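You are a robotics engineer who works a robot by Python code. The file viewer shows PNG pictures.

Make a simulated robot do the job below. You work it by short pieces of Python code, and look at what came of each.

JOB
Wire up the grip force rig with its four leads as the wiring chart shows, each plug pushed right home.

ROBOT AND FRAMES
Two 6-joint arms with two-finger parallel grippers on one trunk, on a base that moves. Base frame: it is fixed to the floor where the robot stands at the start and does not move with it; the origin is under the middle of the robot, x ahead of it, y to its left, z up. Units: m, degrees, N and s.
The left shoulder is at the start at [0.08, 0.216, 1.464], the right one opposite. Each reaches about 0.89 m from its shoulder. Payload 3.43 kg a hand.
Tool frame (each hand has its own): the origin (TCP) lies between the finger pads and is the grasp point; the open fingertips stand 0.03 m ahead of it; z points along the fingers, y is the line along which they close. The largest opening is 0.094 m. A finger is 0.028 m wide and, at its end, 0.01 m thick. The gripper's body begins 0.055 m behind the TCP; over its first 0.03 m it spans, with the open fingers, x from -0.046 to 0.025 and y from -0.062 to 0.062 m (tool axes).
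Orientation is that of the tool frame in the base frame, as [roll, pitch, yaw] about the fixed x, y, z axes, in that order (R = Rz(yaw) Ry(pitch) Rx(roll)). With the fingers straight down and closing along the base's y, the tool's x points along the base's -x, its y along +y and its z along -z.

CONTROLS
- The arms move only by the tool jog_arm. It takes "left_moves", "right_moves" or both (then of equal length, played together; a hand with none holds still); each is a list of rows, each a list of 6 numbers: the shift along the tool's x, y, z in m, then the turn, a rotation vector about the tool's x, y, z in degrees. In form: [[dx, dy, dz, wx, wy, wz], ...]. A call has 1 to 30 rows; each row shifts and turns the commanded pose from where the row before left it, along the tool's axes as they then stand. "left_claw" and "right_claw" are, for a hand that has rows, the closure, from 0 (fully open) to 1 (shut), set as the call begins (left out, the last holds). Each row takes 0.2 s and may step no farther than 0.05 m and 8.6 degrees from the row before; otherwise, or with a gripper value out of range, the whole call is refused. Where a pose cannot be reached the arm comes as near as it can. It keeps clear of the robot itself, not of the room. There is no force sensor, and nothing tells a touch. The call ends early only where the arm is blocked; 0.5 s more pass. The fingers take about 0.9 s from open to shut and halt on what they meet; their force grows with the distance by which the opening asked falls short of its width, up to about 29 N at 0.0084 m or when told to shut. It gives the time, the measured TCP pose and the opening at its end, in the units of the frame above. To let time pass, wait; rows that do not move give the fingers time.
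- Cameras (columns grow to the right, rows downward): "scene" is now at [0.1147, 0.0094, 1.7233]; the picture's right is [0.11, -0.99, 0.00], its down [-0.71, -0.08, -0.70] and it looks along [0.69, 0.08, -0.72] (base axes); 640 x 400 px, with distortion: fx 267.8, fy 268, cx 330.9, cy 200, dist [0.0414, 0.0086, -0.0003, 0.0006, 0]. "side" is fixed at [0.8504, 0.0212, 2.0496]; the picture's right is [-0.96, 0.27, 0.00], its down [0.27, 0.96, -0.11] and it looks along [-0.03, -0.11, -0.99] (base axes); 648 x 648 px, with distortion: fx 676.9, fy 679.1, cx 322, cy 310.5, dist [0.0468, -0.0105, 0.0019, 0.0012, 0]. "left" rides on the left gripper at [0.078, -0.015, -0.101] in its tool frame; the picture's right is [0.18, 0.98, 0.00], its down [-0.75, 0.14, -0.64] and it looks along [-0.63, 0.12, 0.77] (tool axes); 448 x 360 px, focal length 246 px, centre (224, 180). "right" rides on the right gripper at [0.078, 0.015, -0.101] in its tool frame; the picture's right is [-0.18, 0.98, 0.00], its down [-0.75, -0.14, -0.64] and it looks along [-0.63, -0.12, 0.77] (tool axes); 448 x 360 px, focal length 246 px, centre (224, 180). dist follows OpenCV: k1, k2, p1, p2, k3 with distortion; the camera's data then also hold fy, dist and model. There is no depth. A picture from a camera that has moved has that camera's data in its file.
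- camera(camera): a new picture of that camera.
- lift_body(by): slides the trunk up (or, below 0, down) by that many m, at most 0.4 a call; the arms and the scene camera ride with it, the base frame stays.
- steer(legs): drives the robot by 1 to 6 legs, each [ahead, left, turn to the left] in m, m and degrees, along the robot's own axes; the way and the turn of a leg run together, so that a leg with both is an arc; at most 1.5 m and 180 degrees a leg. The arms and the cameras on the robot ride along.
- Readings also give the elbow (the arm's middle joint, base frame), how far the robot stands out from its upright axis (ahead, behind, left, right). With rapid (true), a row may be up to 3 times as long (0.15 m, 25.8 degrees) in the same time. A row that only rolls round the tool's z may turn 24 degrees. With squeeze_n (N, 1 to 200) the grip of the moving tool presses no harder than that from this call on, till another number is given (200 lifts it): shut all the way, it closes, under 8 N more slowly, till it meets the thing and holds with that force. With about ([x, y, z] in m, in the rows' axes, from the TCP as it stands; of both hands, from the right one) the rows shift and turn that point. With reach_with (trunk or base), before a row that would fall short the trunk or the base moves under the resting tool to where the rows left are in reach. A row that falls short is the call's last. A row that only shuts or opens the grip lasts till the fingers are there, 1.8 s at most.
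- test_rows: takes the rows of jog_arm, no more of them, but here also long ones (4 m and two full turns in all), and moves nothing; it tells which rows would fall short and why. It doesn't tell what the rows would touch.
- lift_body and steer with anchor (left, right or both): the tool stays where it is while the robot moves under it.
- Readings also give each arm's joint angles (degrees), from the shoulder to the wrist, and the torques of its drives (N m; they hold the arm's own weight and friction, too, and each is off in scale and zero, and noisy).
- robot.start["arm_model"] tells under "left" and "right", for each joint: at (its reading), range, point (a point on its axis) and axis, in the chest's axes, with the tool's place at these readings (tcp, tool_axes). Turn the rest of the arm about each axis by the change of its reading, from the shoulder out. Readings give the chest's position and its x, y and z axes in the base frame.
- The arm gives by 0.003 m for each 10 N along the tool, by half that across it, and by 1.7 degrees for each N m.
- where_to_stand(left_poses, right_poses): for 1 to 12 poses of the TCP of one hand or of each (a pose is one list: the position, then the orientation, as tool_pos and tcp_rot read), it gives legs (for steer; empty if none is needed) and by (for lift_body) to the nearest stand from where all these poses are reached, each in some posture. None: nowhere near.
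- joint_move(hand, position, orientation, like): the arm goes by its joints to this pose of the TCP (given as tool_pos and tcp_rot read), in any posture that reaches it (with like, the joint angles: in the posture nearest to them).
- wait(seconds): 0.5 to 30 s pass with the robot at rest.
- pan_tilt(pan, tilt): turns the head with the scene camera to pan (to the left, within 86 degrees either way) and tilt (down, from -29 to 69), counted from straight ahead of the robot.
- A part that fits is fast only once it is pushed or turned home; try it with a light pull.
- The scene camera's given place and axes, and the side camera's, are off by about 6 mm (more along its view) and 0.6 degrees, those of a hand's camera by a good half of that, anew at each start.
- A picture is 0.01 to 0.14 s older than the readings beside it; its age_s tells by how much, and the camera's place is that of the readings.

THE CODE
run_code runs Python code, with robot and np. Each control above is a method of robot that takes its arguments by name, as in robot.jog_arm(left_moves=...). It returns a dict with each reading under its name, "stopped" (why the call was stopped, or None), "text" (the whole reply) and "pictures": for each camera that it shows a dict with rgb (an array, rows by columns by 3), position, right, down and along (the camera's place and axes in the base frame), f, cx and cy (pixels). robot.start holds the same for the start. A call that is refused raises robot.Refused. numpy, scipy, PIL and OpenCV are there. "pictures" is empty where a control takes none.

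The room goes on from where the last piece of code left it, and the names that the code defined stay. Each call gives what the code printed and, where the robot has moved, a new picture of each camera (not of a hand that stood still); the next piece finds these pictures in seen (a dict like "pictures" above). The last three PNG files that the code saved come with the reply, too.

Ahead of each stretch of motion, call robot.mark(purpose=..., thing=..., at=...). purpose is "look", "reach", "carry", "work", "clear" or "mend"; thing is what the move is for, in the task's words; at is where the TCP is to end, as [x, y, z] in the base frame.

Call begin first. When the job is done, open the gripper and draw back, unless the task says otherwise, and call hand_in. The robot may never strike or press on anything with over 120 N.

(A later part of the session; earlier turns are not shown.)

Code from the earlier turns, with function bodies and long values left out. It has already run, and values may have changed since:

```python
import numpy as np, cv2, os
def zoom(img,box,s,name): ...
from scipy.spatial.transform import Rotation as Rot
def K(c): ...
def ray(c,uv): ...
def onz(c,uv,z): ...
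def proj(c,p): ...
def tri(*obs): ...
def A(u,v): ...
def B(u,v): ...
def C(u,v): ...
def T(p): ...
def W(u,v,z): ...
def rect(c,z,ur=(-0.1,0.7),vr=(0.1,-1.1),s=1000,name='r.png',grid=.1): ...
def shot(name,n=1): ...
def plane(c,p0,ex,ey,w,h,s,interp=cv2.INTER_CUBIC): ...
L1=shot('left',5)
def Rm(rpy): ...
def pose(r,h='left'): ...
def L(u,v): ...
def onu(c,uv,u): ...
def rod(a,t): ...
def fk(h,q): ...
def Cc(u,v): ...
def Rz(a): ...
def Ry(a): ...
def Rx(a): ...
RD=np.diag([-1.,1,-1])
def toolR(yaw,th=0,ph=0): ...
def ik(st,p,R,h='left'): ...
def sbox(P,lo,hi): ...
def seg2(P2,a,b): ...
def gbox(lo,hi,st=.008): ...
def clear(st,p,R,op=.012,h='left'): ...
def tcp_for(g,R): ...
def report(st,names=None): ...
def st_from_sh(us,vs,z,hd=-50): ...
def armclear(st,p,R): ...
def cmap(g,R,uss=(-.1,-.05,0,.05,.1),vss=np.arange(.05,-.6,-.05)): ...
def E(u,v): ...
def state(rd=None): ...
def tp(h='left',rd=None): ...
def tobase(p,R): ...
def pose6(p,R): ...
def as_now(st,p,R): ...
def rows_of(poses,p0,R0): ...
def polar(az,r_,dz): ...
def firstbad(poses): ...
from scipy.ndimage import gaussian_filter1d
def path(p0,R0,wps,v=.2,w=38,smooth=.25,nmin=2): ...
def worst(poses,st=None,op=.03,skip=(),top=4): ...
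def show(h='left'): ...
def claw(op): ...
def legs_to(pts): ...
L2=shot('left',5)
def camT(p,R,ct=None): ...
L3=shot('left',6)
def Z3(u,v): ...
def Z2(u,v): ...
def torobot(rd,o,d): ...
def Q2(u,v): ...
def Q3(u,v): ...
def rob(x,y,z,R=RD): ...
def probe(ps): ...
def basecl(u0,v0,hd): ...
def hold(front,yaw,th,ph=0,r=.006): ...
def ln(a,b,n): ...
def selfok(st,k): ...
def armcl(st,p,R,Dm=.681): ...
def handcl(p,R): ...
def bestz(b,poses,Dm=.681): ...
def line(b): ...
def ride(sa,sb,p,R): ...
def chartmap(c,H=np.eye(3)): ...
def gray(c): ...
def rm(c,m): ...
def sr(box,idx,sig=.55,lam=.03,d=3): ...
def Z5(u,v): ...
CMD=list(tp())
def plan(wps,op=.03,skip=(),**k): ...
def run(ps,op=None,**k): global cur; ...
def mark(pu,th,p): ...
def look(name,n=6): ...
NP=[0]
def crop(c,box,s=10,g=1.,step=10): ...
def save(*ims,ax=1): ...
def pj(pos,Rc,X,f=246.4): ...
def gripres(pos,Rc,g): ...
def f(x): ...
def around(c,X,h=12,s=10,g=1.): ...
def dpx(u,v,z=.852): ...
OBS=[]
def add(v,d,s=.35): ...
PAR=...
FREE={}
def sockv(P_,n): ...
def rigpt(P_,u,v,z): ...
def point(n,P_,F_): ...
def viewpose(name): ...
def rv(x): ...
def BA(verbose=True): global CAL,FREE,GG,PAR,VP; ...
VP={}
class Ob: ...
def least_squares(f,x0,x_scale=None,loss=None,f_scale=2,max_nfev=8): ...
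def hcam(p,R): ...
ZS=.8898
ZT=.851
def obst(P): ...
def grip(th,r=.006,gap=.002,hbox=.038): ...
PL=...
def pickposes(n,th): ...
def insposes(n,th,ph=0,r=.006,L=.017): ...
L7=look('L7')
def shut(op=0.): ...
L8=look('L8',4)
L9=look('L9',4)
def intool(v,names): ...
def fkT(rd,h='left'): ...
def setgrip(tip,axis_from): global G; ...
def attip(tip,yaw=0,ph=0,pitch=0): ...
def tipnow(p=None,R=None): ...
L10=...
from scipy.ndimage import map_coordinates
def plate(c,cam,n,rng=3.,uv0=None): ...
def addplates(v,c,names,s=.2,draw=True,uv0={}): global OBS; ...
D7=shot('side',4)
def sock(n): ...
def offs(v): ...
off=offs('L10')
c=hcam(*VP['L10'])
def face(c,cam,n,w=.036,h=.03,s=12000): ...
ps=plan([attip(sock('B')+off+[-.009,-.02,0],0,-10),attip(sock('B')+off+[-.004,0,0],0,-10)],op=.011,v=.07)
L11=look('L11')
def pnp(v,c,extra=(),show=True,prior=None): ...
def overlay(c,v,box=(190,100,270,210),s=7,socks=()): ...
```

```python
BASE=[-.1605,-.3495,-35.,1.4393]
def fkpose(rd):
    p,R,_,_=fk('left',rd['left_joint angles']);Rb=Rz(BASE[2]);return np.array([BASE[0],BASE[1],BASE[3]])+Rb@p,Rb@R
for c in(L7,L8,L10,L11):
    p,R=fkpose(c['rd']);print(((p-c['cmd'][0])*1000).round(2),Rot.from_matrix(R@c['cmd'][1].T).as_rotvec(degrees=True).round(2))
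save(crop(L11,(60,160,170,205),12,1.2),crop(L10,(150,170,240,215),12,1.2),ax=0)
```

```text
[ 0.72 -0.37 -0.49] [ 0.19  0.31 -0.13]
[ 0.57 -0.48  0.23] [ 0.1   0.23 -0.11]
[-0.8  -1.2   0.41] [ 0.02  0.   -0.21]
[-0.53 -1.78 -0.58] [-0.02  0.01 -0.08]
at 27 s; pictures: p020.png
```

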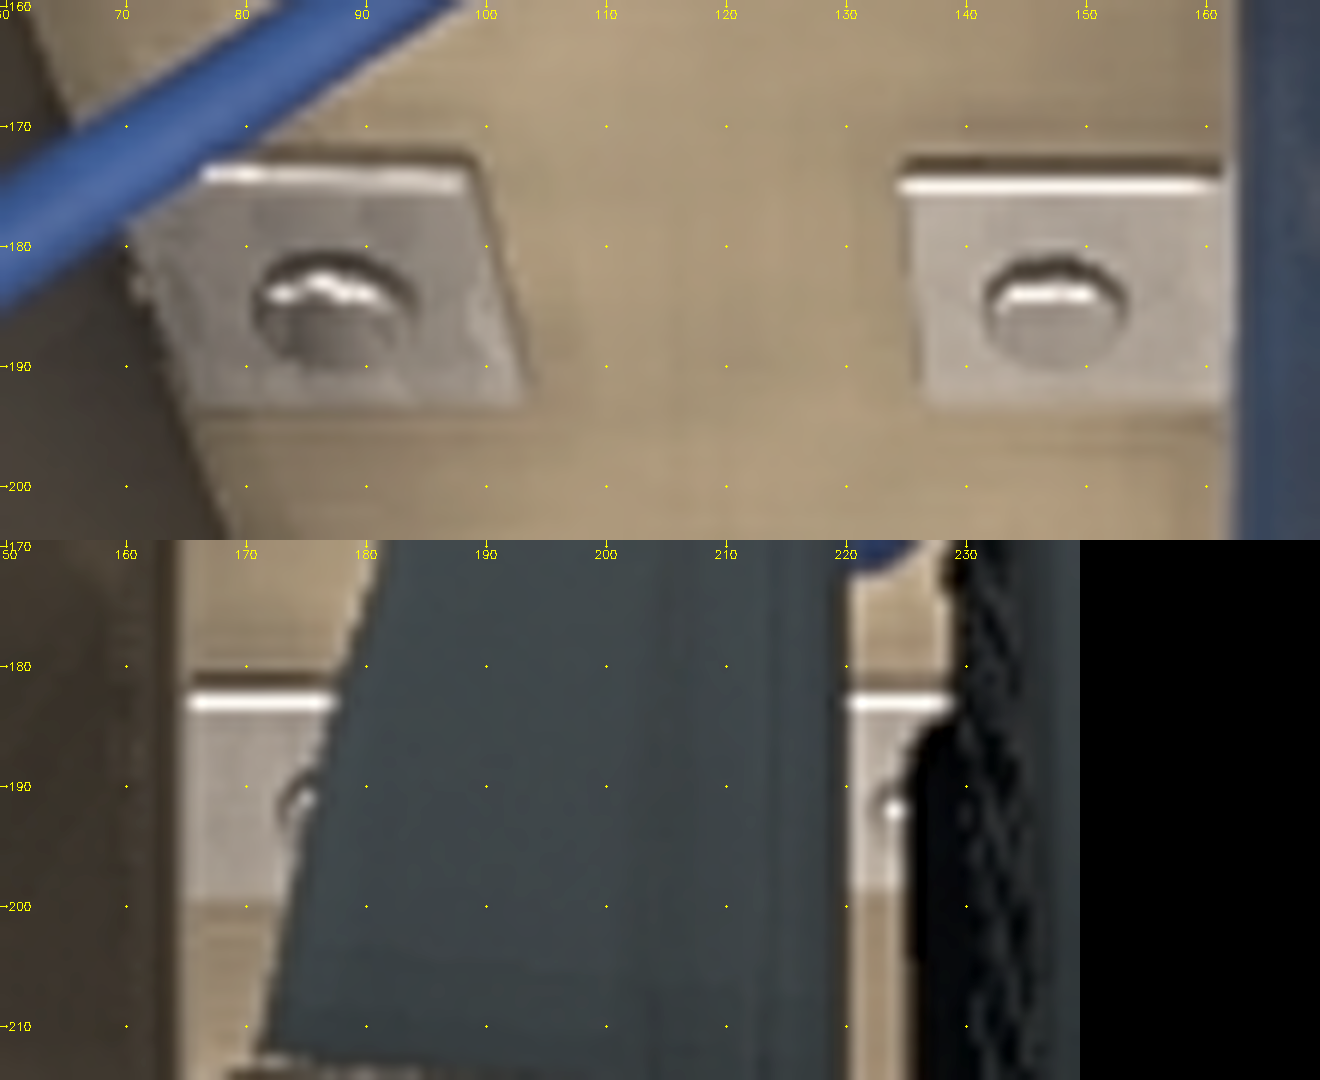

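```python
add('L11',dict(tMl=(87.4,185.4),tBr=(147.5,185.4)),.5);pnp('L11',L11)
e=tipnow(*VP['L11'])-sock('B');print(e*1000)
def shift(*ds,v=.02,smooth=.15):
    return path(CMD[0],CMD[1],[(CMD[0]+np.array(d),CMD[1]) for d in ds],v=v,smooth=smooth)
mark('work','push the blue plug into CELL B OUT',CMD[0]+[.018,0,0])
run(shift([.002,.0008,.0004],[.008,.0008,.0004]))
L12=look('L12');addplates('L12',L12,['A'],draw=False);pnp('L12',L12)
print('tip-socket mm',(tipnow(*VP['L12'])-sock('B'))*1000)
save(crop(L11,(190,100,270,210),7,1.3),overlay(L12,'L12',socks=['B']))
```

```text
L11 d mm [-0.21 -1.35 -0.21] deg [ 0.13  0.07 -0.15] rms px 0.16
[-3.8952 -0.7579 -0.7497]
t 27.6 cmd [ 0.2626 -0.2255  0.9153] meas-cmd mm [-1.  -2.3  0.4] rot [ 0.14 -0.11  0.09] open 0.0107 
 q [22.9, -22.4, 0.0, 123.6, -11.2, -97.1, 9.7] tq [-0.41, 2.54, -2.49, 9.64, 0.22, 0.33, -0.05] st [ -0.1595  -0.3488 -34.9635   1.4389]
L12 A [24, 24, 24, 24]; 
L12 d mm [-0.89 -0.39  0.64] deg [-0.11  0.04  0.06] rms px 0.26
tip-socket mm [3.426  1.0223 0.4957]
at 28 s; pictures: scene, left, side, p021.png
```

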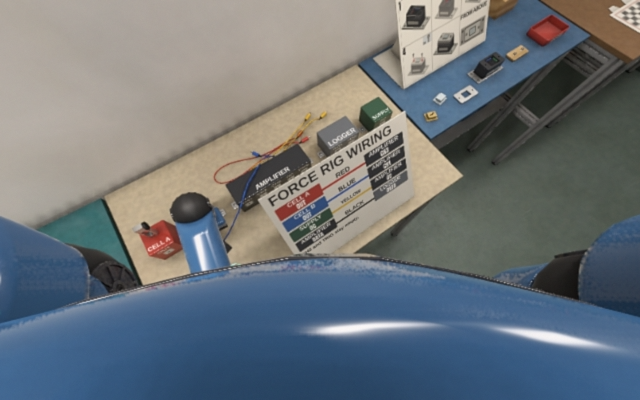

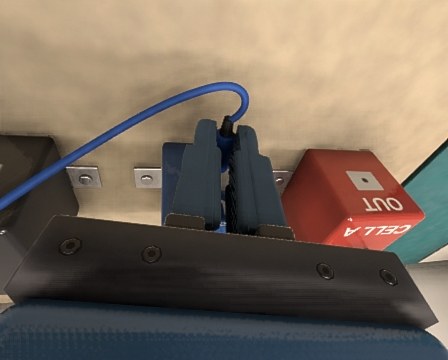

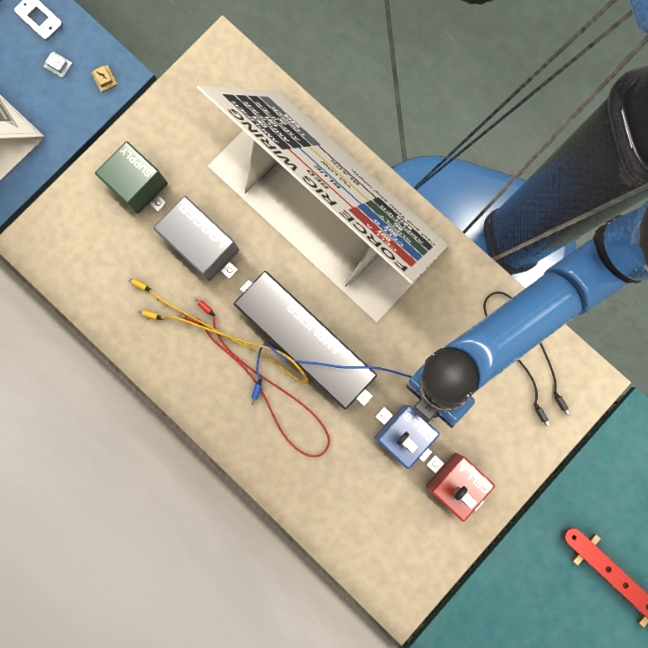

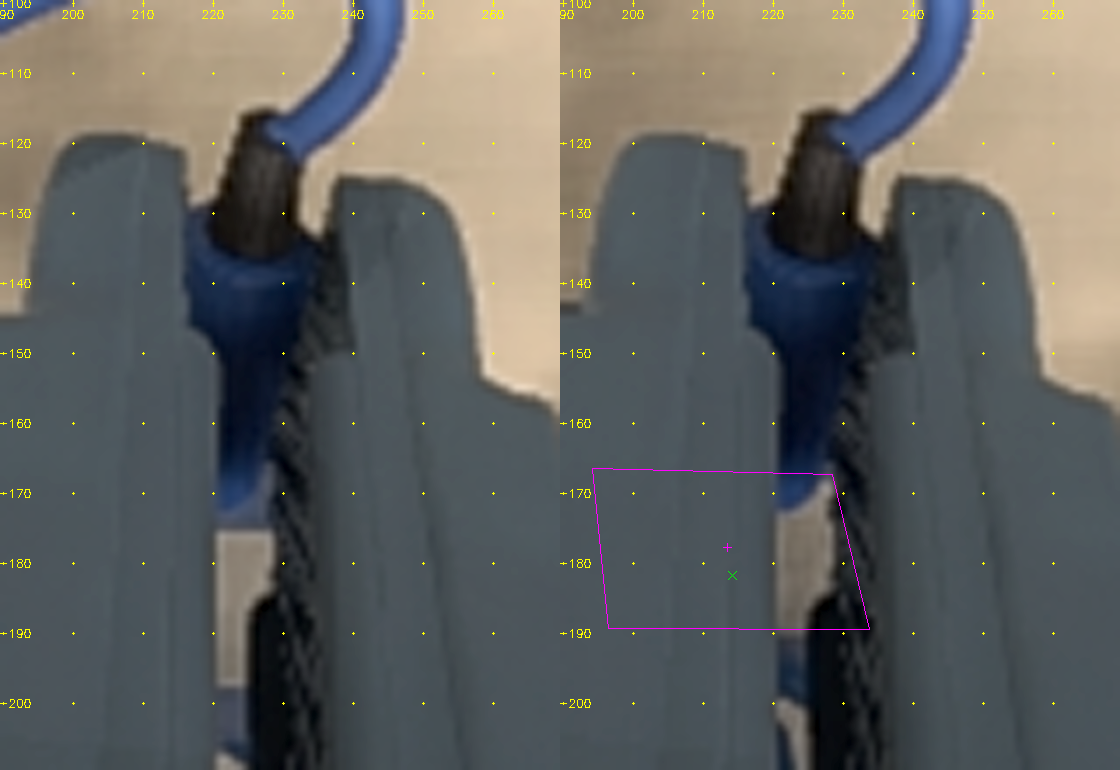

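```python
run(shift([.0125,0,0]))
L13=look('L13');addplates('L13',L13,['A'],draw=False);pnp('L13',L13)
print('tip-socket mm',(tipnow(*VP['L13'])-sock('B'))*1000)
save(crop(L12,(190,100,270,210),7,1.3),overlay(L13,'L13',socks=['B']))
```

```text
t 28.8 cmd [ 0.2751 -0.2255  0.9153] meas-cmd mm [-6.5 -1.3  1.8] rot [ 0.16  0.69 -0.11] open 0.0107 
 q [23.8, -20.6, 0.0, 122.4, -11.0, -98.3, 8.6] tq [0.1, 7.28, -2.41, 12.18, -0.64, 1.92, 0.08] st [ -0.1629  -0.3502 -34.9696   1.4404]
L13 A [0, 0, 0, 0]; 
Traceback (most recent call last):
  File "code54", line 8, in pnp
    o=least_squares(f,np.zeros(6),loss='r');d=o.x;VP[v]=(p0+d[:3],rv(d[3:])@R0)
  File "code43", line 7, in least_squares
    r=f(x);J=np.stack([(f(x+1e-6*e)-r)/1e-6 for e in np.eye(len(x))],1)
  File "code54", line 7, in f
    cam=hcam(p0+d[:3],rv(d[3:])@R0);return np.r_[((proj(cam,X)-uv)/s_).ravel(),d[:3]/.0012,d[3:]/np.radians(.2)]
                                                   ~~~~^^^^^^^
  File "code2", line 14, in proj
    p=np.atleast_2d(np.array(p,float))-c['position']
      ~~~~~~~~~~~~~~~~~~~~~~~~~~~~~~~~^~~~~~~~~~~~~~
ValueError: operands could not be broadcast together with shapes (1,0) (3,)
at 29 s; pictures: scene, left, side
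```

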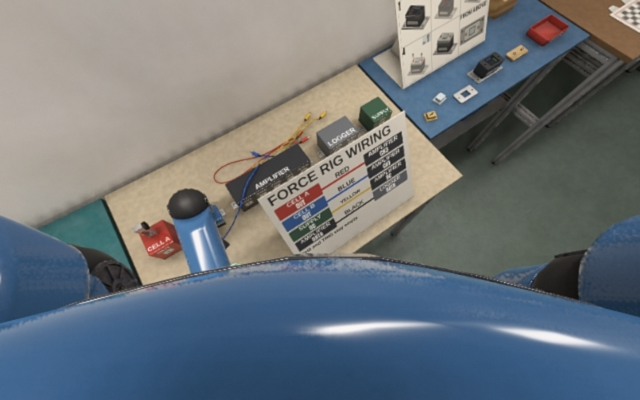

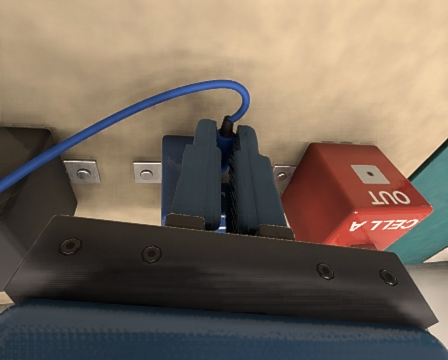

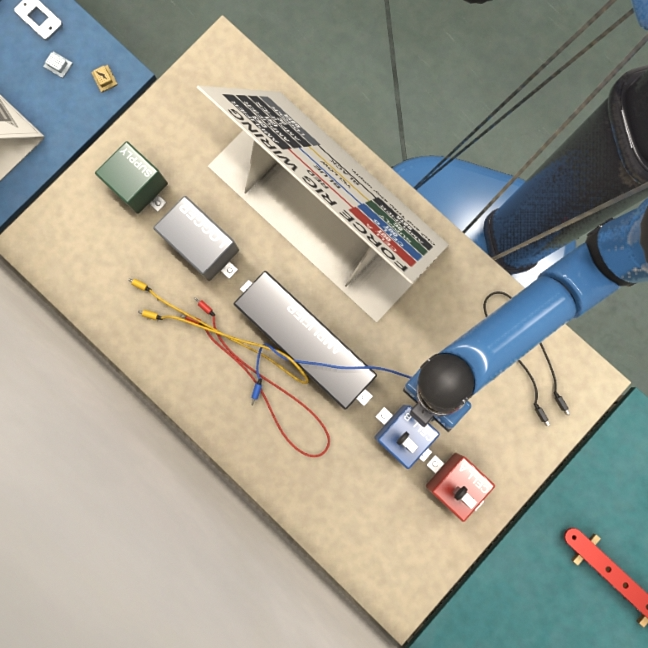

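```python
def locate(v,c,names,draw=False,quiet=False):
    m=tp('left',c['rd']);VP[v]=m
    addplates(v,c,names,draw=False)
    if any(o[0]==v for o in OBS):
        pnp(v,c,prior=m,show=False);addplates(v,c,names,draw=draw);pnp(v,c,prior=m)
def report_(v,c,n,ref=None):
    e=(tipnow(*VP[v])-sock(n))*1000;print('tip-socket mm',e.round(2),' cmd tip-socket',((tipnow(*c['cmd'])-sock(n))*1000).round(1))
locate('L13',L13,['A']);report_('L13',L13,'B')
save(crop(L12,(190,100,270,210),7,1.6),overlay(L13,'L13',socks=['B']))
```

```text
L13 A [24, 24, 24, 24]; 
L13 A [24, 24, 24, 24]; 
L13 d mm [-0.73 -0.23 -0.56] deg [-0.02  0.02 -0.01] rms px 0.12
tip-socket mm [ 9.3  -0.1   0.74]  cmd tip-socket [16.8  1.4 -0.1]
at 29 s; pictures: p022.png
```

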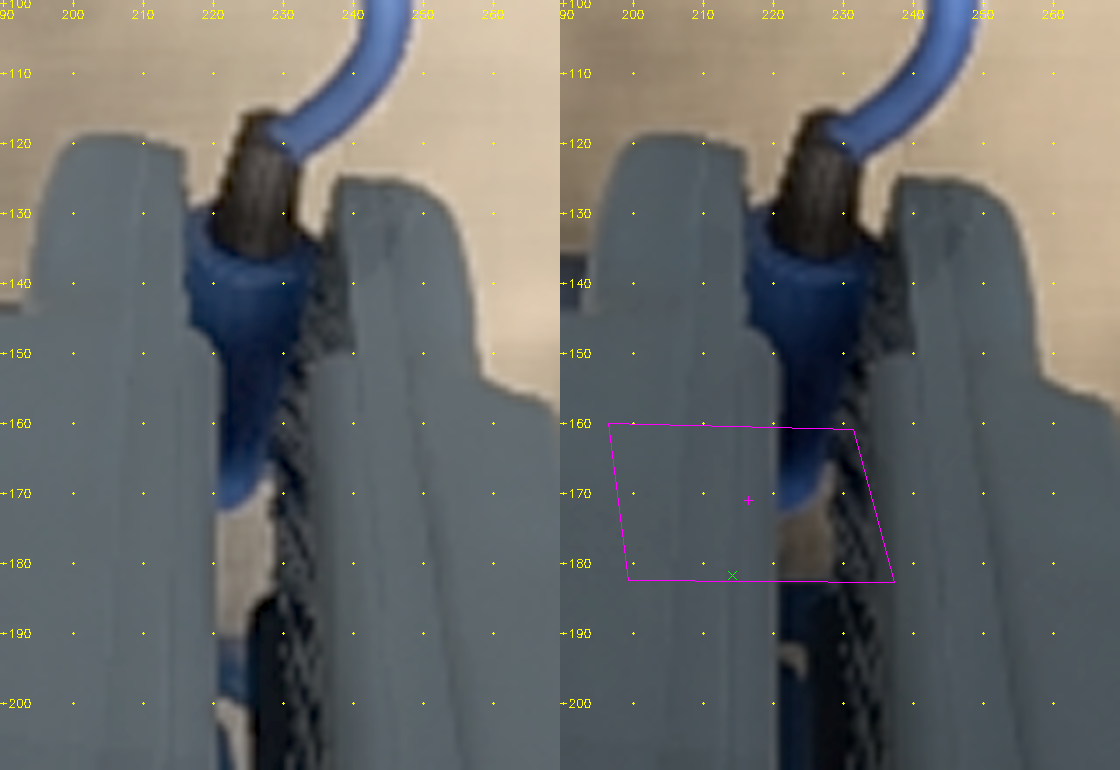

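```python
run(shift([.006,0,0]))
L14=look('L14');locate('L14',L14,['A']);report_('L14',L14,'B')
save(crop(L13,(190,100,270,210),7,1.6),overlay(L14,'L14',socks=['B']))
```

```text
t 29.7 cmd [ 0.2811 -0.2255  0.9153] meas-cmd mm [-9.  -1.4  1.4] rot [ 0.16  0.79 -0.01] open 0.0107 
 q [24.0, -19.6, 0.0, 121.6, -11.0, -98.7, 8.4] tq [-0.48, 9.16, -2.38, 12.43, -0.69, 2.79, 0.16] st [ -0.1639  -0.3497 -34.9635   1.4393]
L14 A [24, 24, 24, 24]; 
L14 A [24, 24, 24, 24]; 
L14 d mm [0.13 0.03 0.08] deg [-0.13 -0.01 -0.02] rms px 0.09
tip-socket mm [13.65 -0.    0.93]  cmd tip-socket [22.8  1.4 -0.1]
at 30 s; pictures: scene, left, side, p023.png
```

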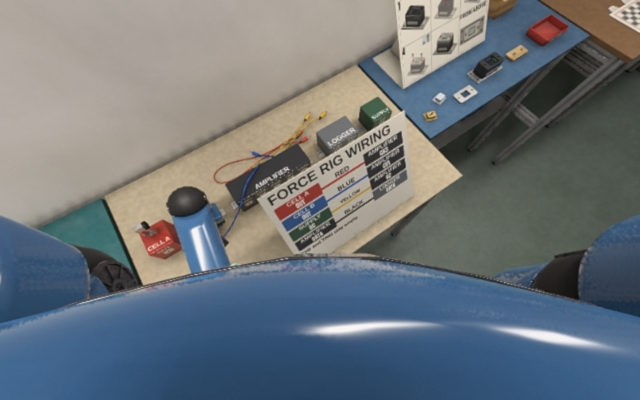

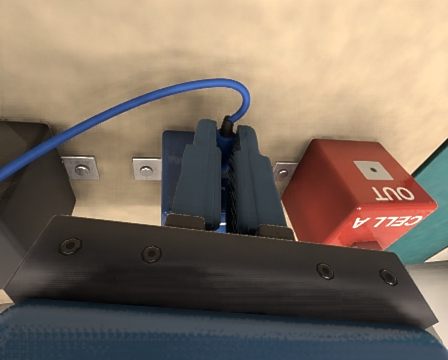

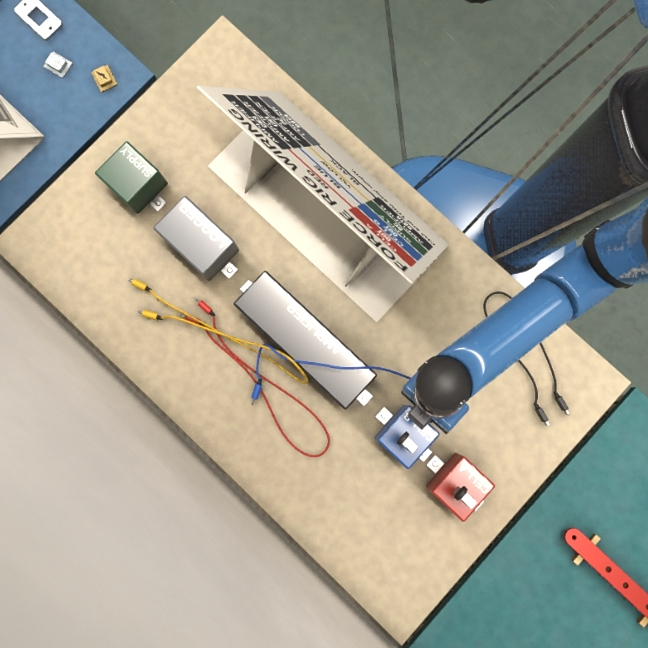

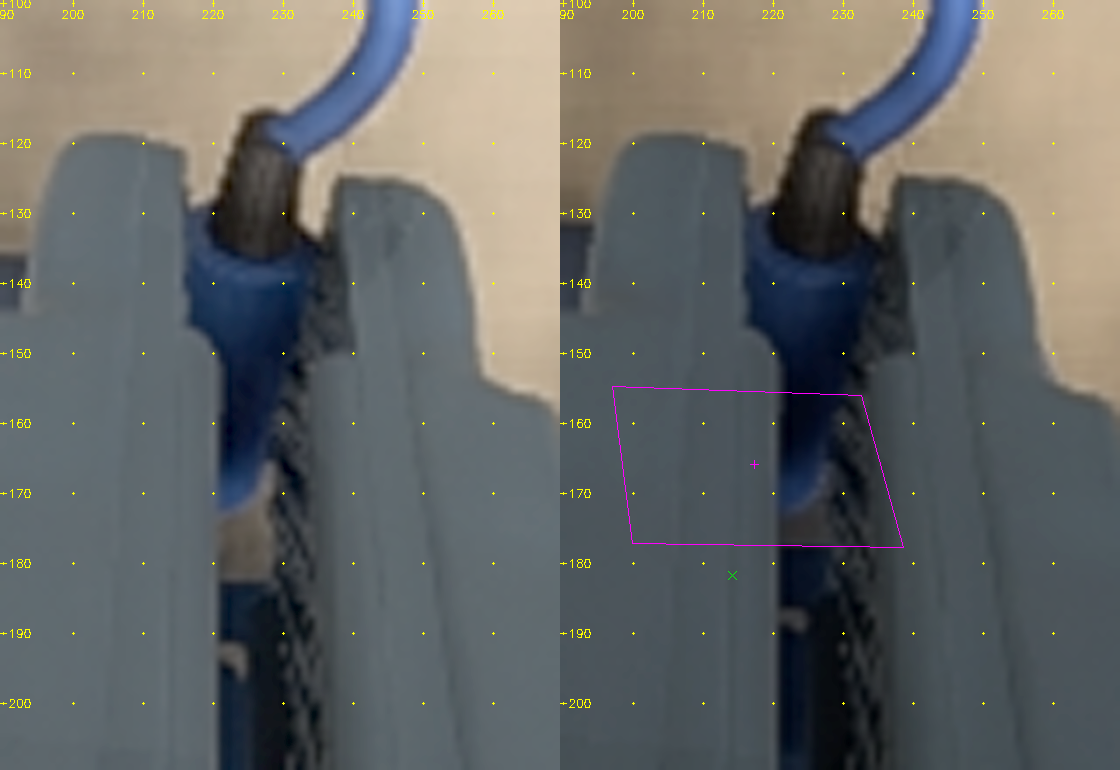

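```python
run(shift([.003,0,0]))
L15=look('L15');locate('L15',L15,['A']);report_('L15',L15,'B')
mark('work','light pull on the blue plug in CELL B OUT',CMD[0]+[-.0145,0,0])
run(shift([-.0145,0,0],v=.03))
L16=look('L16');locate('L16',L16,['A']);report_('L16',L16,'B')
save(overlay(L15,'L15',socks=['B']),overlay(L16,'L16',socks=['B']))
```

```text
t 30.3 cmd [ 0.2841 -0.2255  0.9153] meas-cmd mm [-11.5  -1.5   1.4] rot [0.16 1.19 0.09] open 0.0108 
 q [24.0, -19.2, 0.0, 121.4, -11.0, -99.1, 8.3] tq [-0.69, 11.11, -2.36, 13.46, -0.64, 3.57, 0.18] st [ -0.1642  -0.3498 -34.9635   1.4392]
L15 A [24, 24, 24, 24]; 
L15 A [24, 24, 24, 24]; 
L15 d mm [0.37 0.41 0.05] deg [-0.22 -0.01 -0.01] rms px 0.21
tip-socket mm [14.15  0.37  0.67]  cmd tip-socket [25.8  1.4 -0.1]
t 31.3 cmd [ 0.2696 -0.2255  0.9153] meas-cmd mm [ 2.7 -2.   0.3] rot [ 0.14 -0.11 -0.01] open 0.0107 
 q [23.3, -21.0, 0.0, 122.7, -11.3, -97.2, 9.2] tq [-0.32, 0.34, -2.53, 9.58, 0.7, -0.68, 0.06] st [ -0.1583  -0.3503 -34.9811   1.4393]
L16 A [24, 24, 24, 24]; 
L16 A [24, 24, 24, 24]; 
L16 d mm [-0.55  0.08  0.46] deg [ 0.09 -0.   -0.04] rms px 0.08
tip-socket mm [13.5  -0.42  0.73]  cmd tip-socket [11.3  1.4 -0.1]
at 31 s; pictures: scene, side, p024.png
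```

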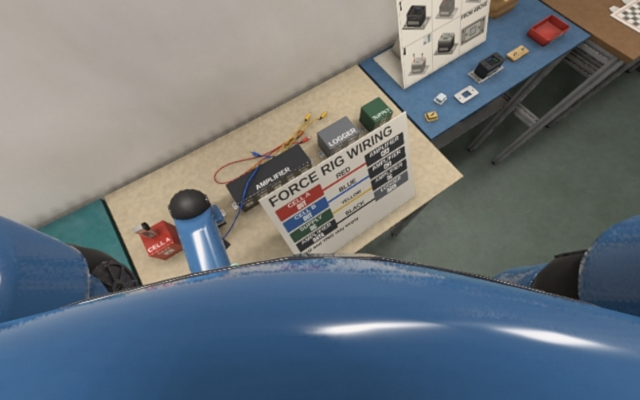

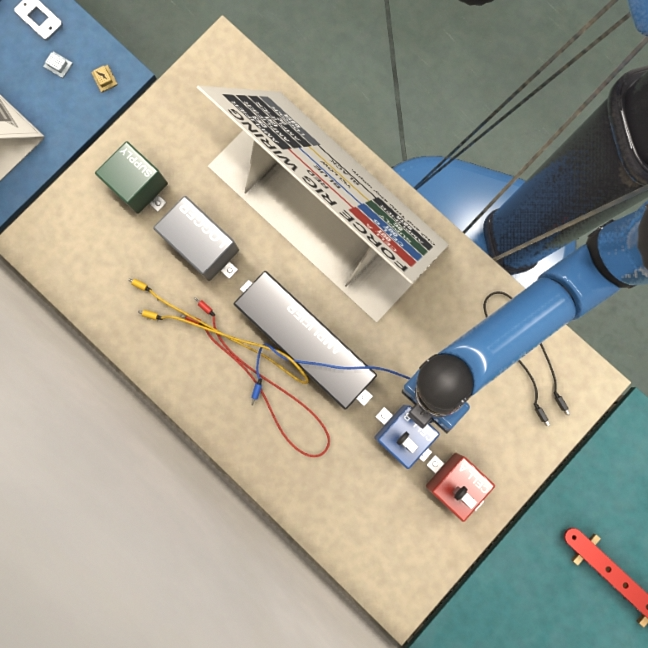

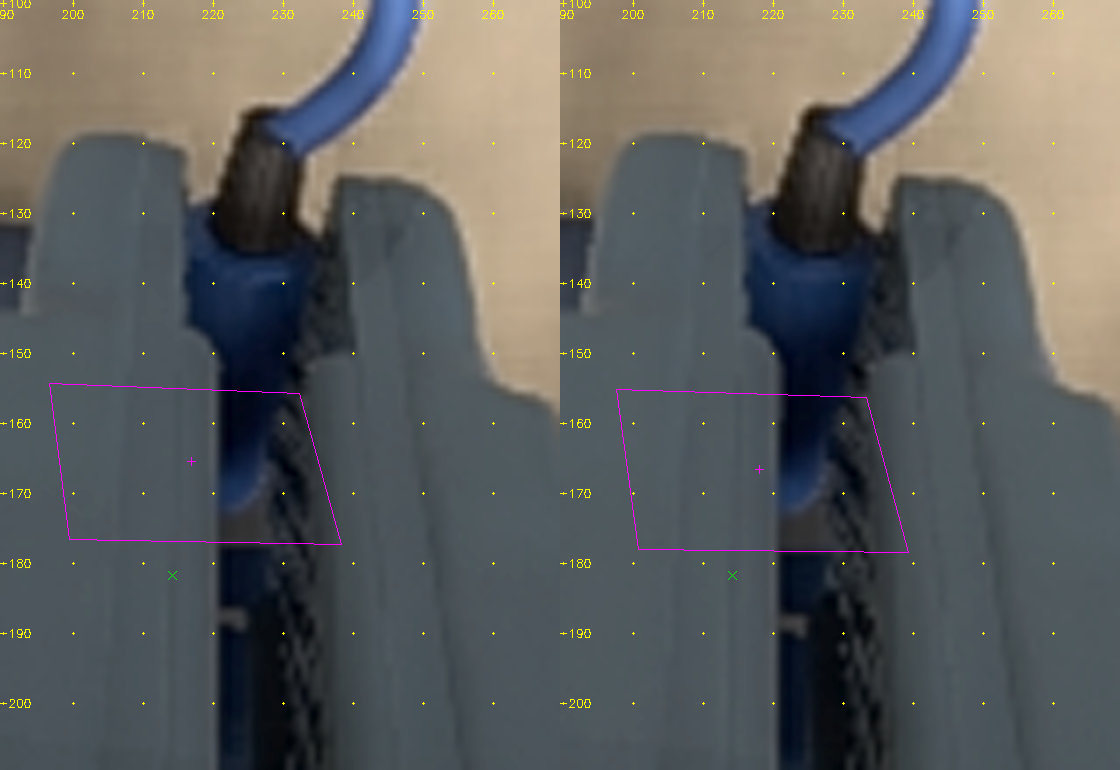

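```python
DC_=VP['D']
def top(c,z,ur,vr,s,grid=.05):
    cc=dict(DC_,rgb=c['rgb']);NP[0]+=1;return rect(cc,z,ur=ur,vr=vr,s=s,name='p%03d.png'%NP[0],grid=grid)
D8=shot('side',8);S8=shot('scene',8)
top(D8,ZT+.006,(0.28,0.53),(-0.36,-0.78),3400)
save(crop(S8,(205,105,345,215),9,1.2))
```

```text
at 31 s; pictures: p025.png, p026.png
```

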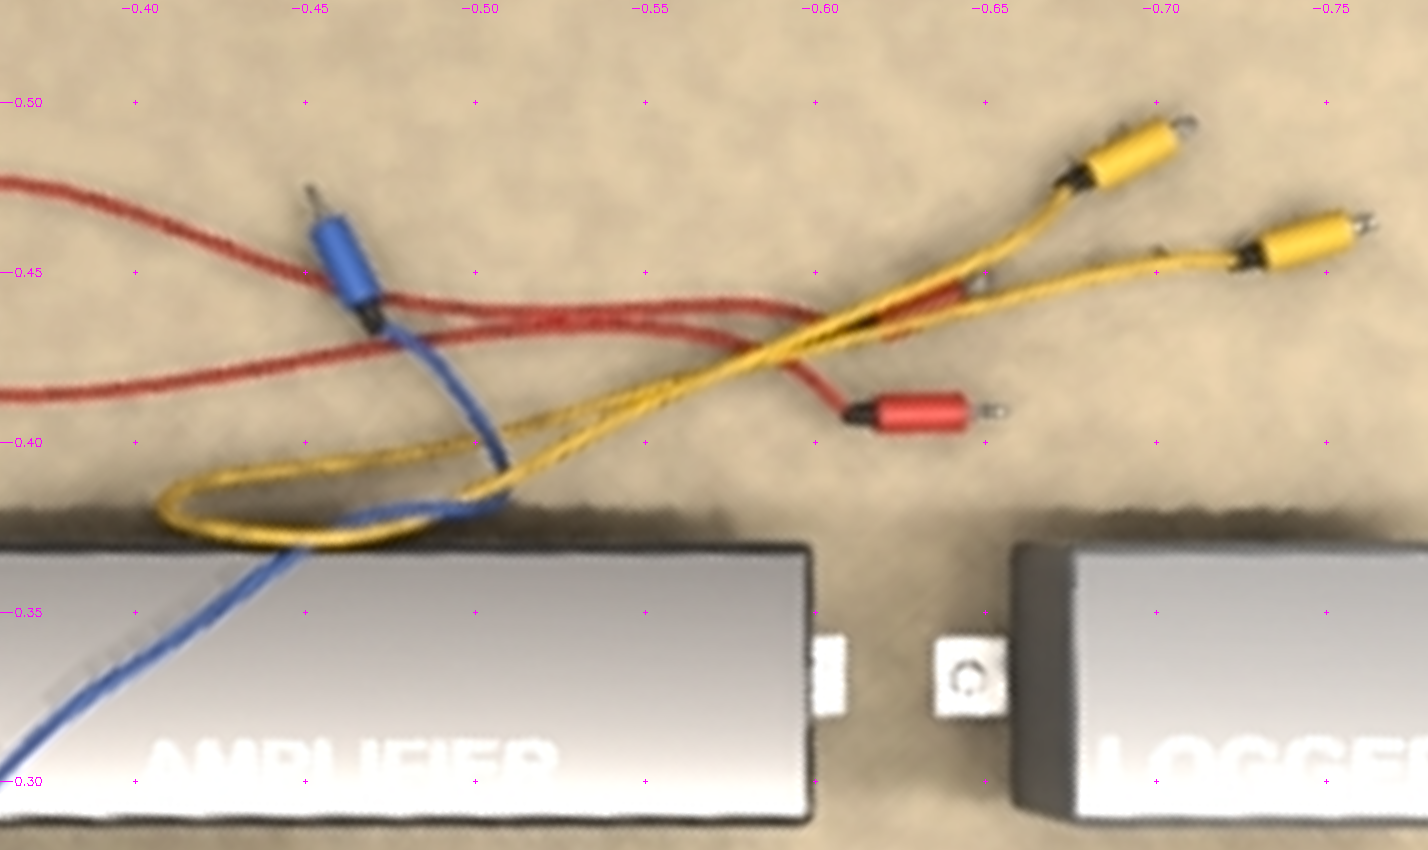

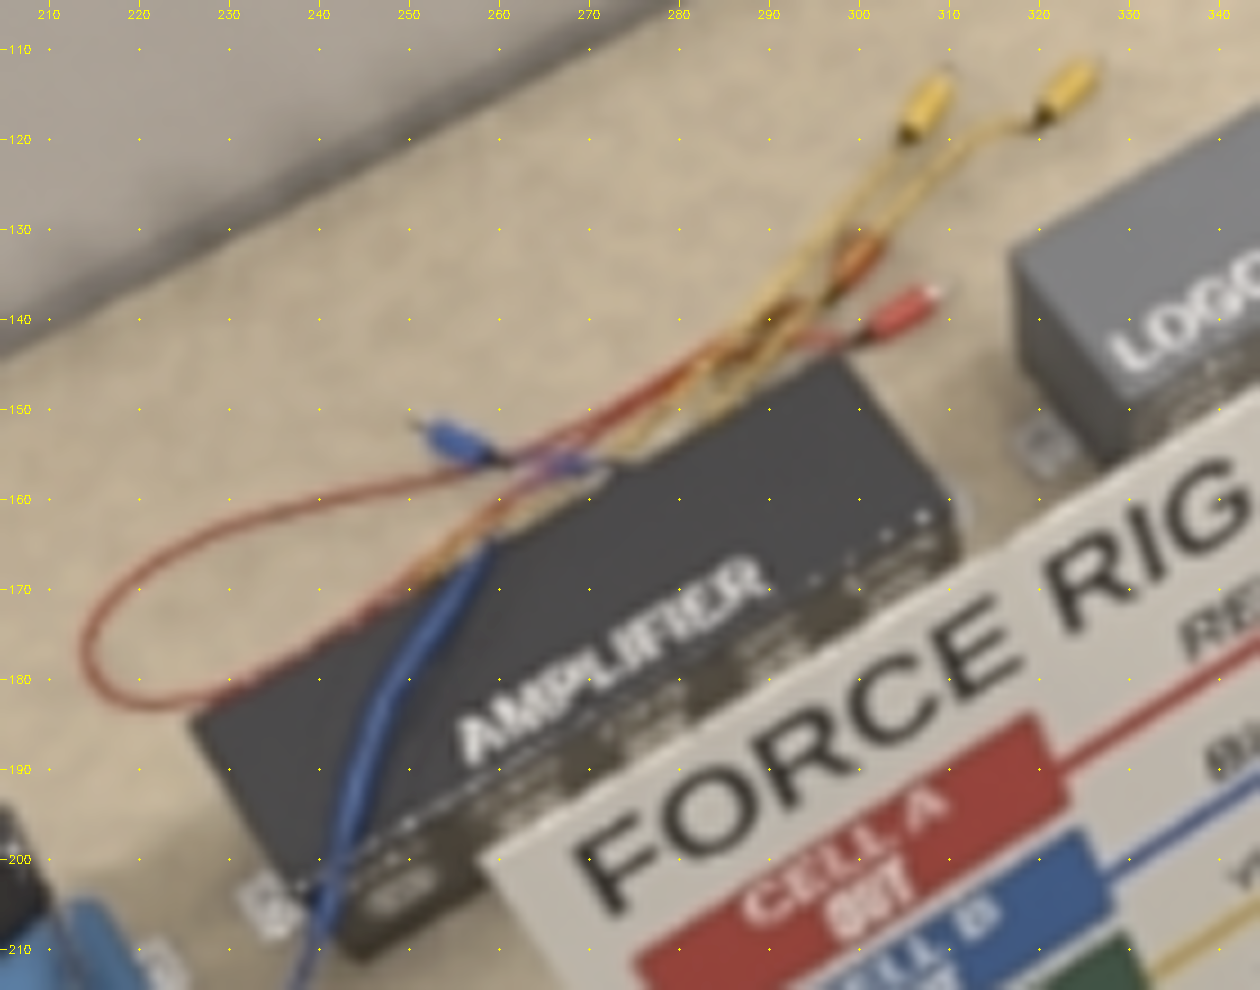

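```python
p,R=CMD
hv=hold((.455,-.461,.857),27,0)
wps=[(p+[-.002,0,0]-.03*R[:,2],R),(p+[.01,-.045,.062],Rz(5)@Rx(5)@Ry(-8)@RD),(np.array([.35,-.36,.98]),Rz(15)@Ry(-6)@RD),(hv[0]+[0,0,.09],hv[1])]
ps=plan(wps,v=.17)
mark('clear','blue plug in CELL B OUT',wps[0][0])
shut(.03)
mark('reach','blue lead, second plug',hv[0])
run(ps);L17=look('L17');D9=shot('side',4)
save(crop(L17,(40,0,400,240),4,1.2,20))
```

```text
n 12 Dmax 0.547 qmin [   4.  -21.   87.  -11. -112.    9.] qmax [ 24.  21. 130.   0. -99.  58.]
   [('finger', 'box', 0.0049, 1), ('block', 'bar', 0.0113, 0), ('finger', 'bar', 0.0189, 3), ('upper', 'chart', 0.0288, 11)]
every row is in reach
t 32.3 cmd [ 0.2696 -0.2255  0.9153] meas-cmd mm [-0.6 -2.4  0.8] rot [ 0.14 -0.01  0.09] open 0.0295 
 q [23.3, -21.1, 0.0, 122.8, -11.2, -97.3, 9.3] tq [-0.06, 2.69, -2.05, 10.02, 0.02, -0.03, 0.12] st [ -0.1603  -0.3503 -34.9696   1.4406]
t 35.2 cmd [ 0.4407 -0.4683  0.972 ] meas-cmd mm [-0.1 -4.1 -0.1] rot [-0.05  0.09  0.2 ] open 0.0295 
 q [3.5, 21.8, 0.0, 85.7, 0.0, -107.6, 58.8] tq [-0.12, 12.19, -2.36, 10.14, 0.35, 0.04, 0.1] st [ -0.1603  -0.3502 -34.9693   1.4406]
at 35 s; pictures: scene, left, side, p027.png
```

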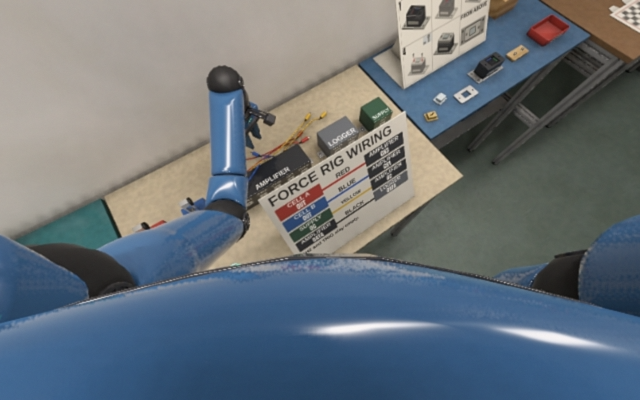

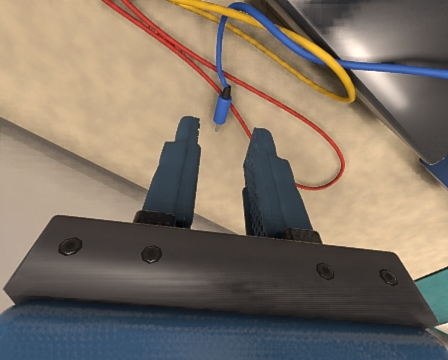

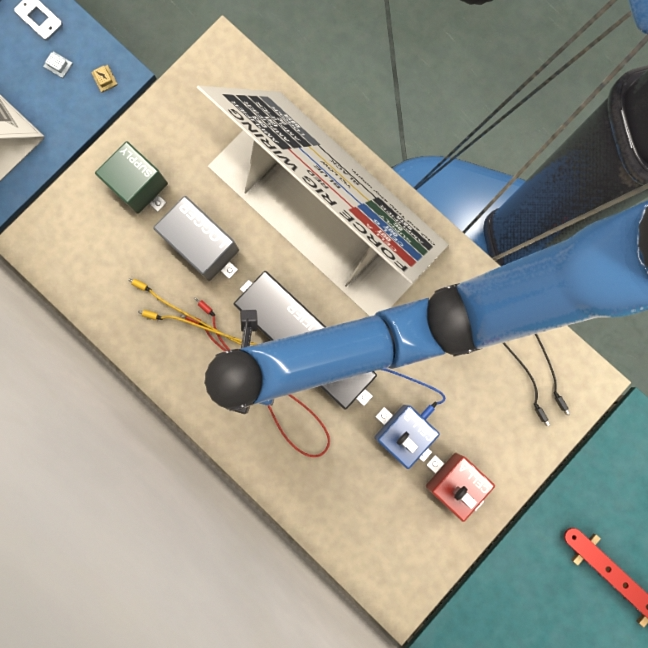

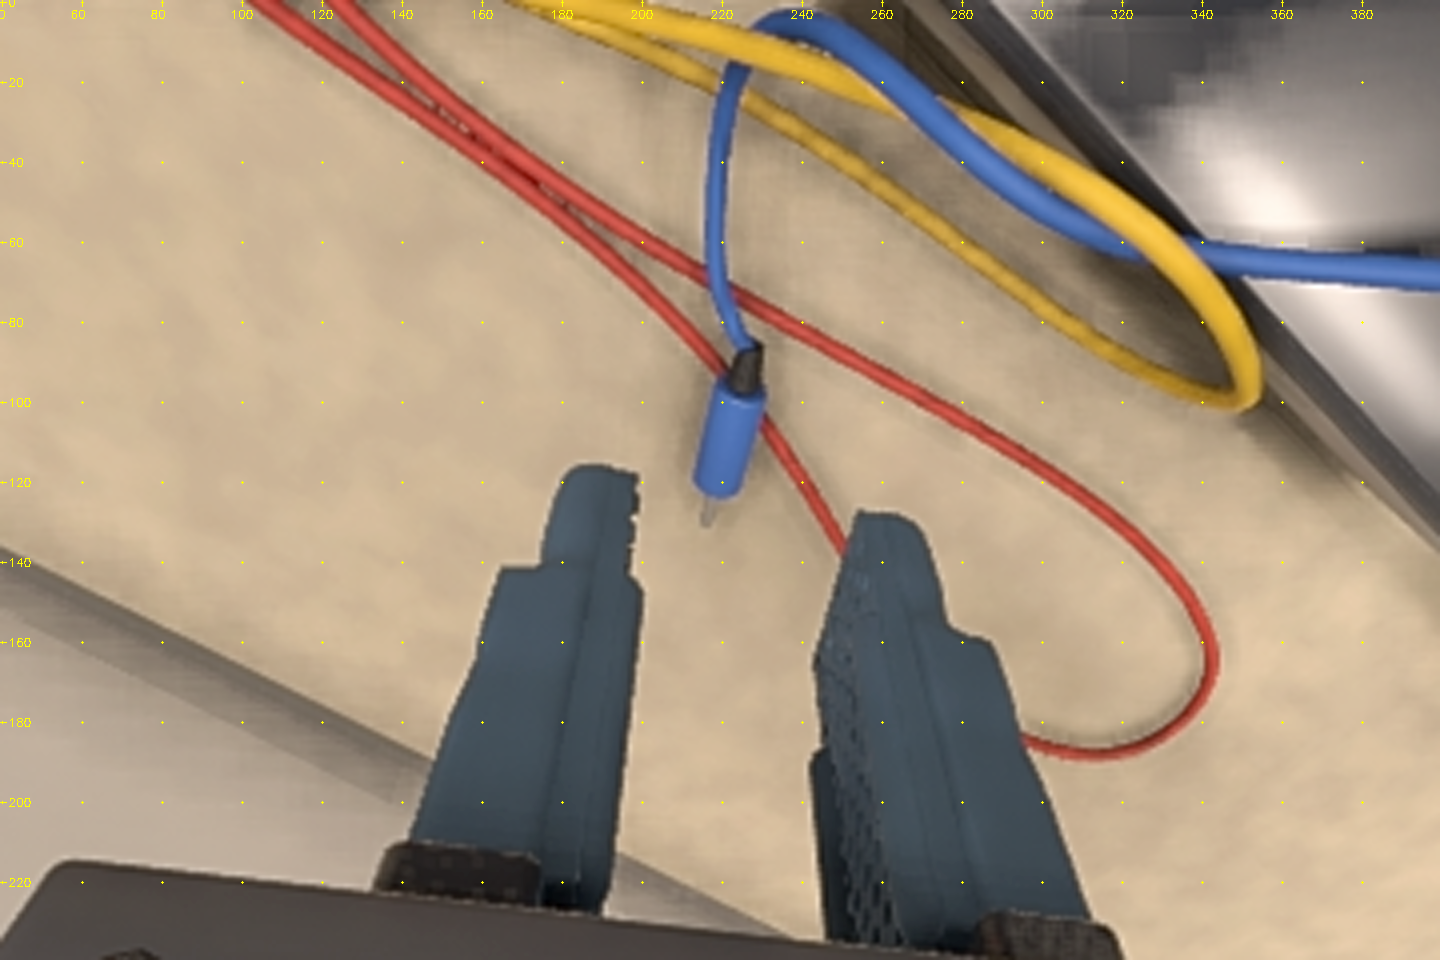

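```python
from scipy.interpolate import splprep,splev
def clen(pts):
    t,_=splprep(np.array(pts,float).T,s=0);q=np.array(splev(np.linspace(0,1,400),t)).T;return np.linalg.norm(np.diff(q,axis=0),axis=1).sum()/1100
print('yellow',clen([(1028,196),(1000,168),(950,157),(880,159),(810,152),(745,144),(700,155),(686,185),(705,211),(770,221),(850,215),(930,207),(985,213),(1019,239)]))
print('blue',clen([(650,180),(690,193),(740,188),(800,166),(850,153),(876,163),(876,190),(840,209),(760,221),(690,230),(659,222)]))
print('red',clen([(785,267),(755,246),(700,237),(600,236),(510,234),(465,246),(452,275),(475,301),(530,307),(620,292),(700,279),(750,286),(785,311)]))
print('black',clen([(216,612),(245,640),(300,654),(370,665),(410,685),(416,718),(385,736),(320,725),(250,694),(203,655)]))
print(((fkpose(L17['rd'])[0]-CMD[0])*1000).round(1),((fkpose(L16['rd'])[0]-L16['cmd'][0])*1000).round(1))
top(D9,ZS,(0.2,0.4),(-0.1,-0.42),4000)
```

```text
yellow 0.6724528506607308
blue 0.4473753683962239
red 0.6568904260314739
black 0.44693755056969825
[-0.7 -2.6  0.1] [ 0.5 -2.5  0.3]
at 35 s; pictures: p028.png
```

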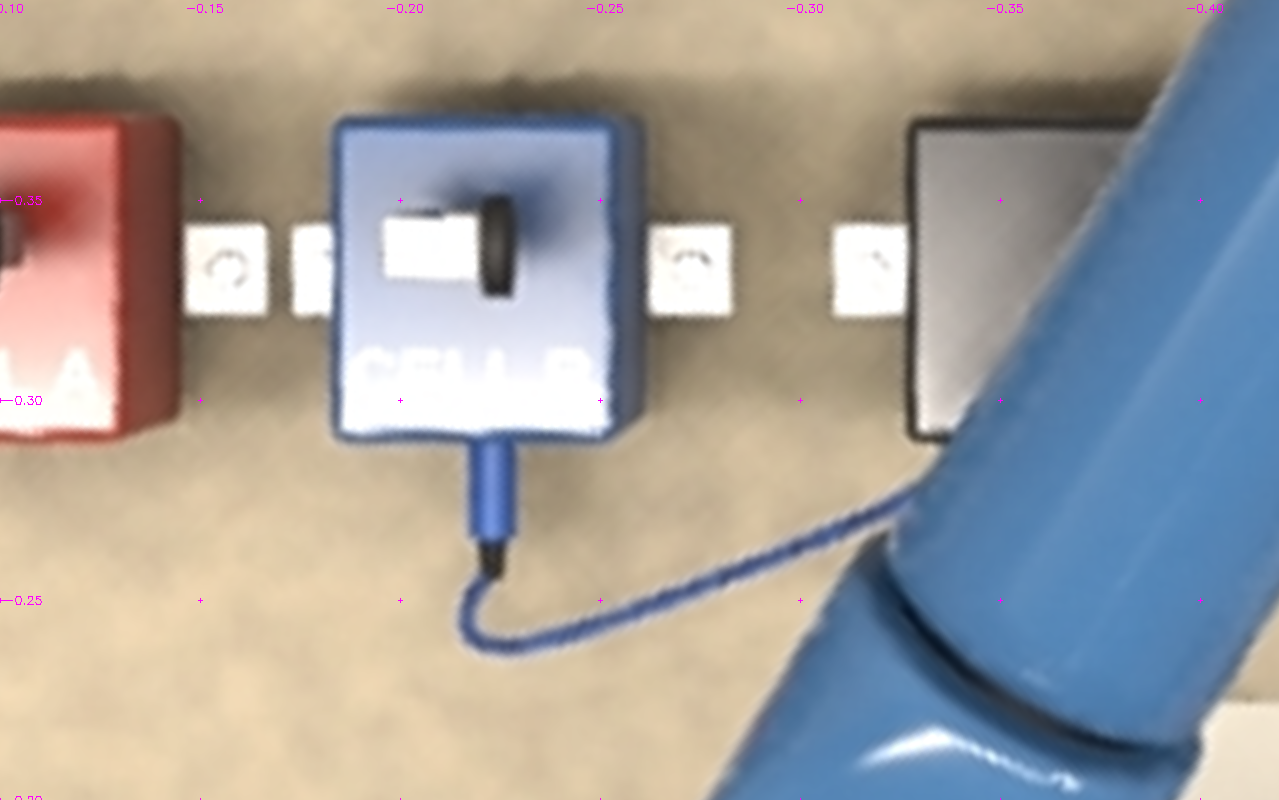

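```python
PL['y1']=((.491,-.703),-62,.0065)
def wristlook(p,R,dph):
    w=p-.205*R[:,2];R2=Rx(-dph)@R;return w+.205*R2[:,2],R2
res=[]
for hd in(-35,-45,-55,-65,-75):
  for u0 in np.arange(-.20,-.125,.01):
    d,col,rodc=basecl(u0,-.5,hd)
    if rodc<.003 or rodc>.016: continue
    for v0 in np.arange(-.62,-.36,.01):
        if basecl(u0,v0,hd)[0]<.04: continue
        for th,ph in((12,0),(15,0),(12,10),(12,-10),(15,-10)):
            P_=insposes('sup',th,ph,.0065,.013)
            c,z=max((min(armcl((u0,v0,hd,z),p,R,.678) for p,R in P_),z) for z in(1.505,1.49,1.475))
            res.append((round(float(c),3),round(float(u0),2),round(float(v0),2),hd,z,th,ph,round(float(armcl((u0,v0,hd,z),*pickposes('y1',th)[0],.678)),3)))
res.sort(reverse=True)
for x in res[:25]:print(x)
```

```text
(0.039, -0.16, -0.45, -55, 1.505, 15, 0, -1.0)
(0.038, -0.16, -0.4, -65, 1.505, 12, 0, -1.0)
(0.037, -0.16, -0.41, -65, 1.505, 15, 0, -1.0)
(0.037, -0.16, -0.45, -65, 1.505, 15, -10, -1.0)
(0.036, -0.15, -0.4, -75, 1.505, 12, -10, 0.089)
(0.034, -0.15, -0.37, -75, 1.505, 15, 0, -1.0)
(0.034, -0.15, -0.41, -75, 1.505, 15, -10, 0.098)
(0.033, -0.16, -0.39, -65, 1.49, 12, 0, -1.0)
(0.033, -0.16, -0.44, -55, 1.49, 15, 0, -1.0)
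(0.033, -0.16, -0.48, -55, 1.49, 15, -10, -1.0)
(0.033, -0.17, -0.45, -55, 1.505, 12, 0, -1.0)
(0.032, -0.16, -0.49, -45, 1.505, 12, 0, -1.0)
(0.032, -0.16, -0.53, -45, 1.505, 12, -10, -1.0)
(0.032, -0.17, -0.46, -55, 1.505, 15, 0, -1.0)
(0.032, -0.17, -0.5, -55, 1.505, 15, -10, -1.0)
(0.031, -0.15, -0.39, -75, 1.49, 12, -10, 0.074)
(0.031, -0.16, -0.4, -65, 1.49, 15, 0, -1.0)
(0.031, -0.16, -0.41, -55, 1.505, 12, 10, -1.0)
(0.031, -0.16, -0.44, -65, 1.49, 15, -10, 0.094)
(0.031, -0.16, -0.5, -45, 1.505, 15, 0, -1.0)
(0.031, -0.16, -0.54, -45, 1.505, 15, -10, -1.0)
(0.03, -0.16, -0.37, -65, 1.505, 12, 10, -1.0)
(0.03, -0.16, -0.45, -55, 1.505, 12, 0, -1.0)
(0.03, -0.16, -0.49, -55, 1.505, 12, -10, 0.099)
(0.029, -0.16, -0.41, -65, 1.505, 12, 0, -1.0)
at 35 s; pictures: none, as the robot has not moved
```

```python
def basepath(sa,sb,p,R,anchor,op=.03,n=7,pr=True):
    out=[]
    for t in np.linspace(0,1,n):
        st=tuple(np.array(sa)+(np.array(sb)-np.array(sa))*t);q=(p,R) if anchor else ride(sa,st,p,R);k,c=clear(st,*q,op)
        out.append((c[0],round(k['D'],3),round(k['q'][4]),round(basecl(*st[:3])[0],3),round(basecl(*st[:3])[2],3)))
    if pr: print('anchor' if anchor else 'ride',q[0].round(3),'worst',min(out)[0],'Dmax',max(o[1] for o in out),'q6',min(o[2] for o in out),'leg',min(o[3] for o in out),'rod',min(o[4] for o in out))
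    return q
for b in[(-.16,-.49,-45),(-.16,-.50,-45),(-.16,-.51,-45),(-.16,-.52,-45)]:
  print(b)
  for z in(1.505,1.49,1.475,1.46,1.445):
    f=lambda P_:'%4.0f/%.3f'%(max(-99,1000*min(armcl((*b,z),p,R,.69) for p,R in P_)),max(ik((*b,z),p,R)['D'] for p,R in P_))
    print('  ',z,'y1',f(pickposes('y1',12)),'sup',[f(insposes('sup',12,ph,.0065,.013)) for ph in(0,-5,-10)])
```

```text
(-0.16, -0.49, -45)
   1.505 y1  -99/0.702 sup ['  32/0.676', ' -99/0.691', ' -99/0.707']
   1.49 y1  -99/0.693 sup ['  17/0.668', '  37/0.683', ' -99/0.699']
   1.475 y1  126/0.684 sup ['   2/0.659', '  21/0.675', ' -99/0.691']
   1.46 y1   79/0.676 sup [' -13/0.651', '   5/0.667', '  29/0.683']
   1.445 y1   54/0.667 sup [' -27/0.644', ' -11/0.659', '  11/0.676']
(-0.16, -0.5, -45)
   1.505 y1  -99/0.697 sup ['  23/0.669', '  42/0.684', ' -99/0.700']
   1.49 y1  129/0.688 sup ['   9/0.660', '  26/0.675', ' -99/0.691']
   1.475 y1   96/0.679 sup ['  -5/0.652', '  11/0.667', '  33/0.683']
   1.46 y1   66/0.671 sup [' -20/0.644', '  -4/0.659', '  16/0.675']
   1.445 y1   45/0.662 sup [' -33/0.636', ' -20/0.651', '  -1/0.668']
(-0.16, -0.51, -45)
   1.505 y1  -99/0.692 sup ['  16/0.662', '  32/0.677', ' -99/0.692']
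   1.49 y1  119/0.683 sup ['   2/0.653', '  17/0.668', '  38/0.684']
   1.475 y1   81/0.675 sup [' -12/0.645', '   2/0.660', '  21/0.676']
   1.46 y1   56/0.666 sup [' -26/0.637', ' -13/0.652', '   5/0.668']
   1.445 y1   37/0.658 sup [' -36/0.629', ' -27/0.644', ' -11/0.660']
(-0.16, -0.52, -45)
   1.505 y1  133/0.688 sup ['   9/0.655', '  23/0.669', '  43/0.685']
   1.49 y1  100/0.679 sup ['  -5/0.646', '   9/0.661', '  26/0.677']
   1.475 y1   69/0.670 sup [' -18/0.638', '  -6/0.652', '  11/0.668']
   1.46 y1   47/0.661 sup [' -31/0.629', ' -20/0.644', '  -5/0.660']
   1.445 y1   30/0.653 sup [' -35/0.621', ' -33/0.636', ' -20/0.653']
at 35 s; pictures: none, as the robot has not moved
```

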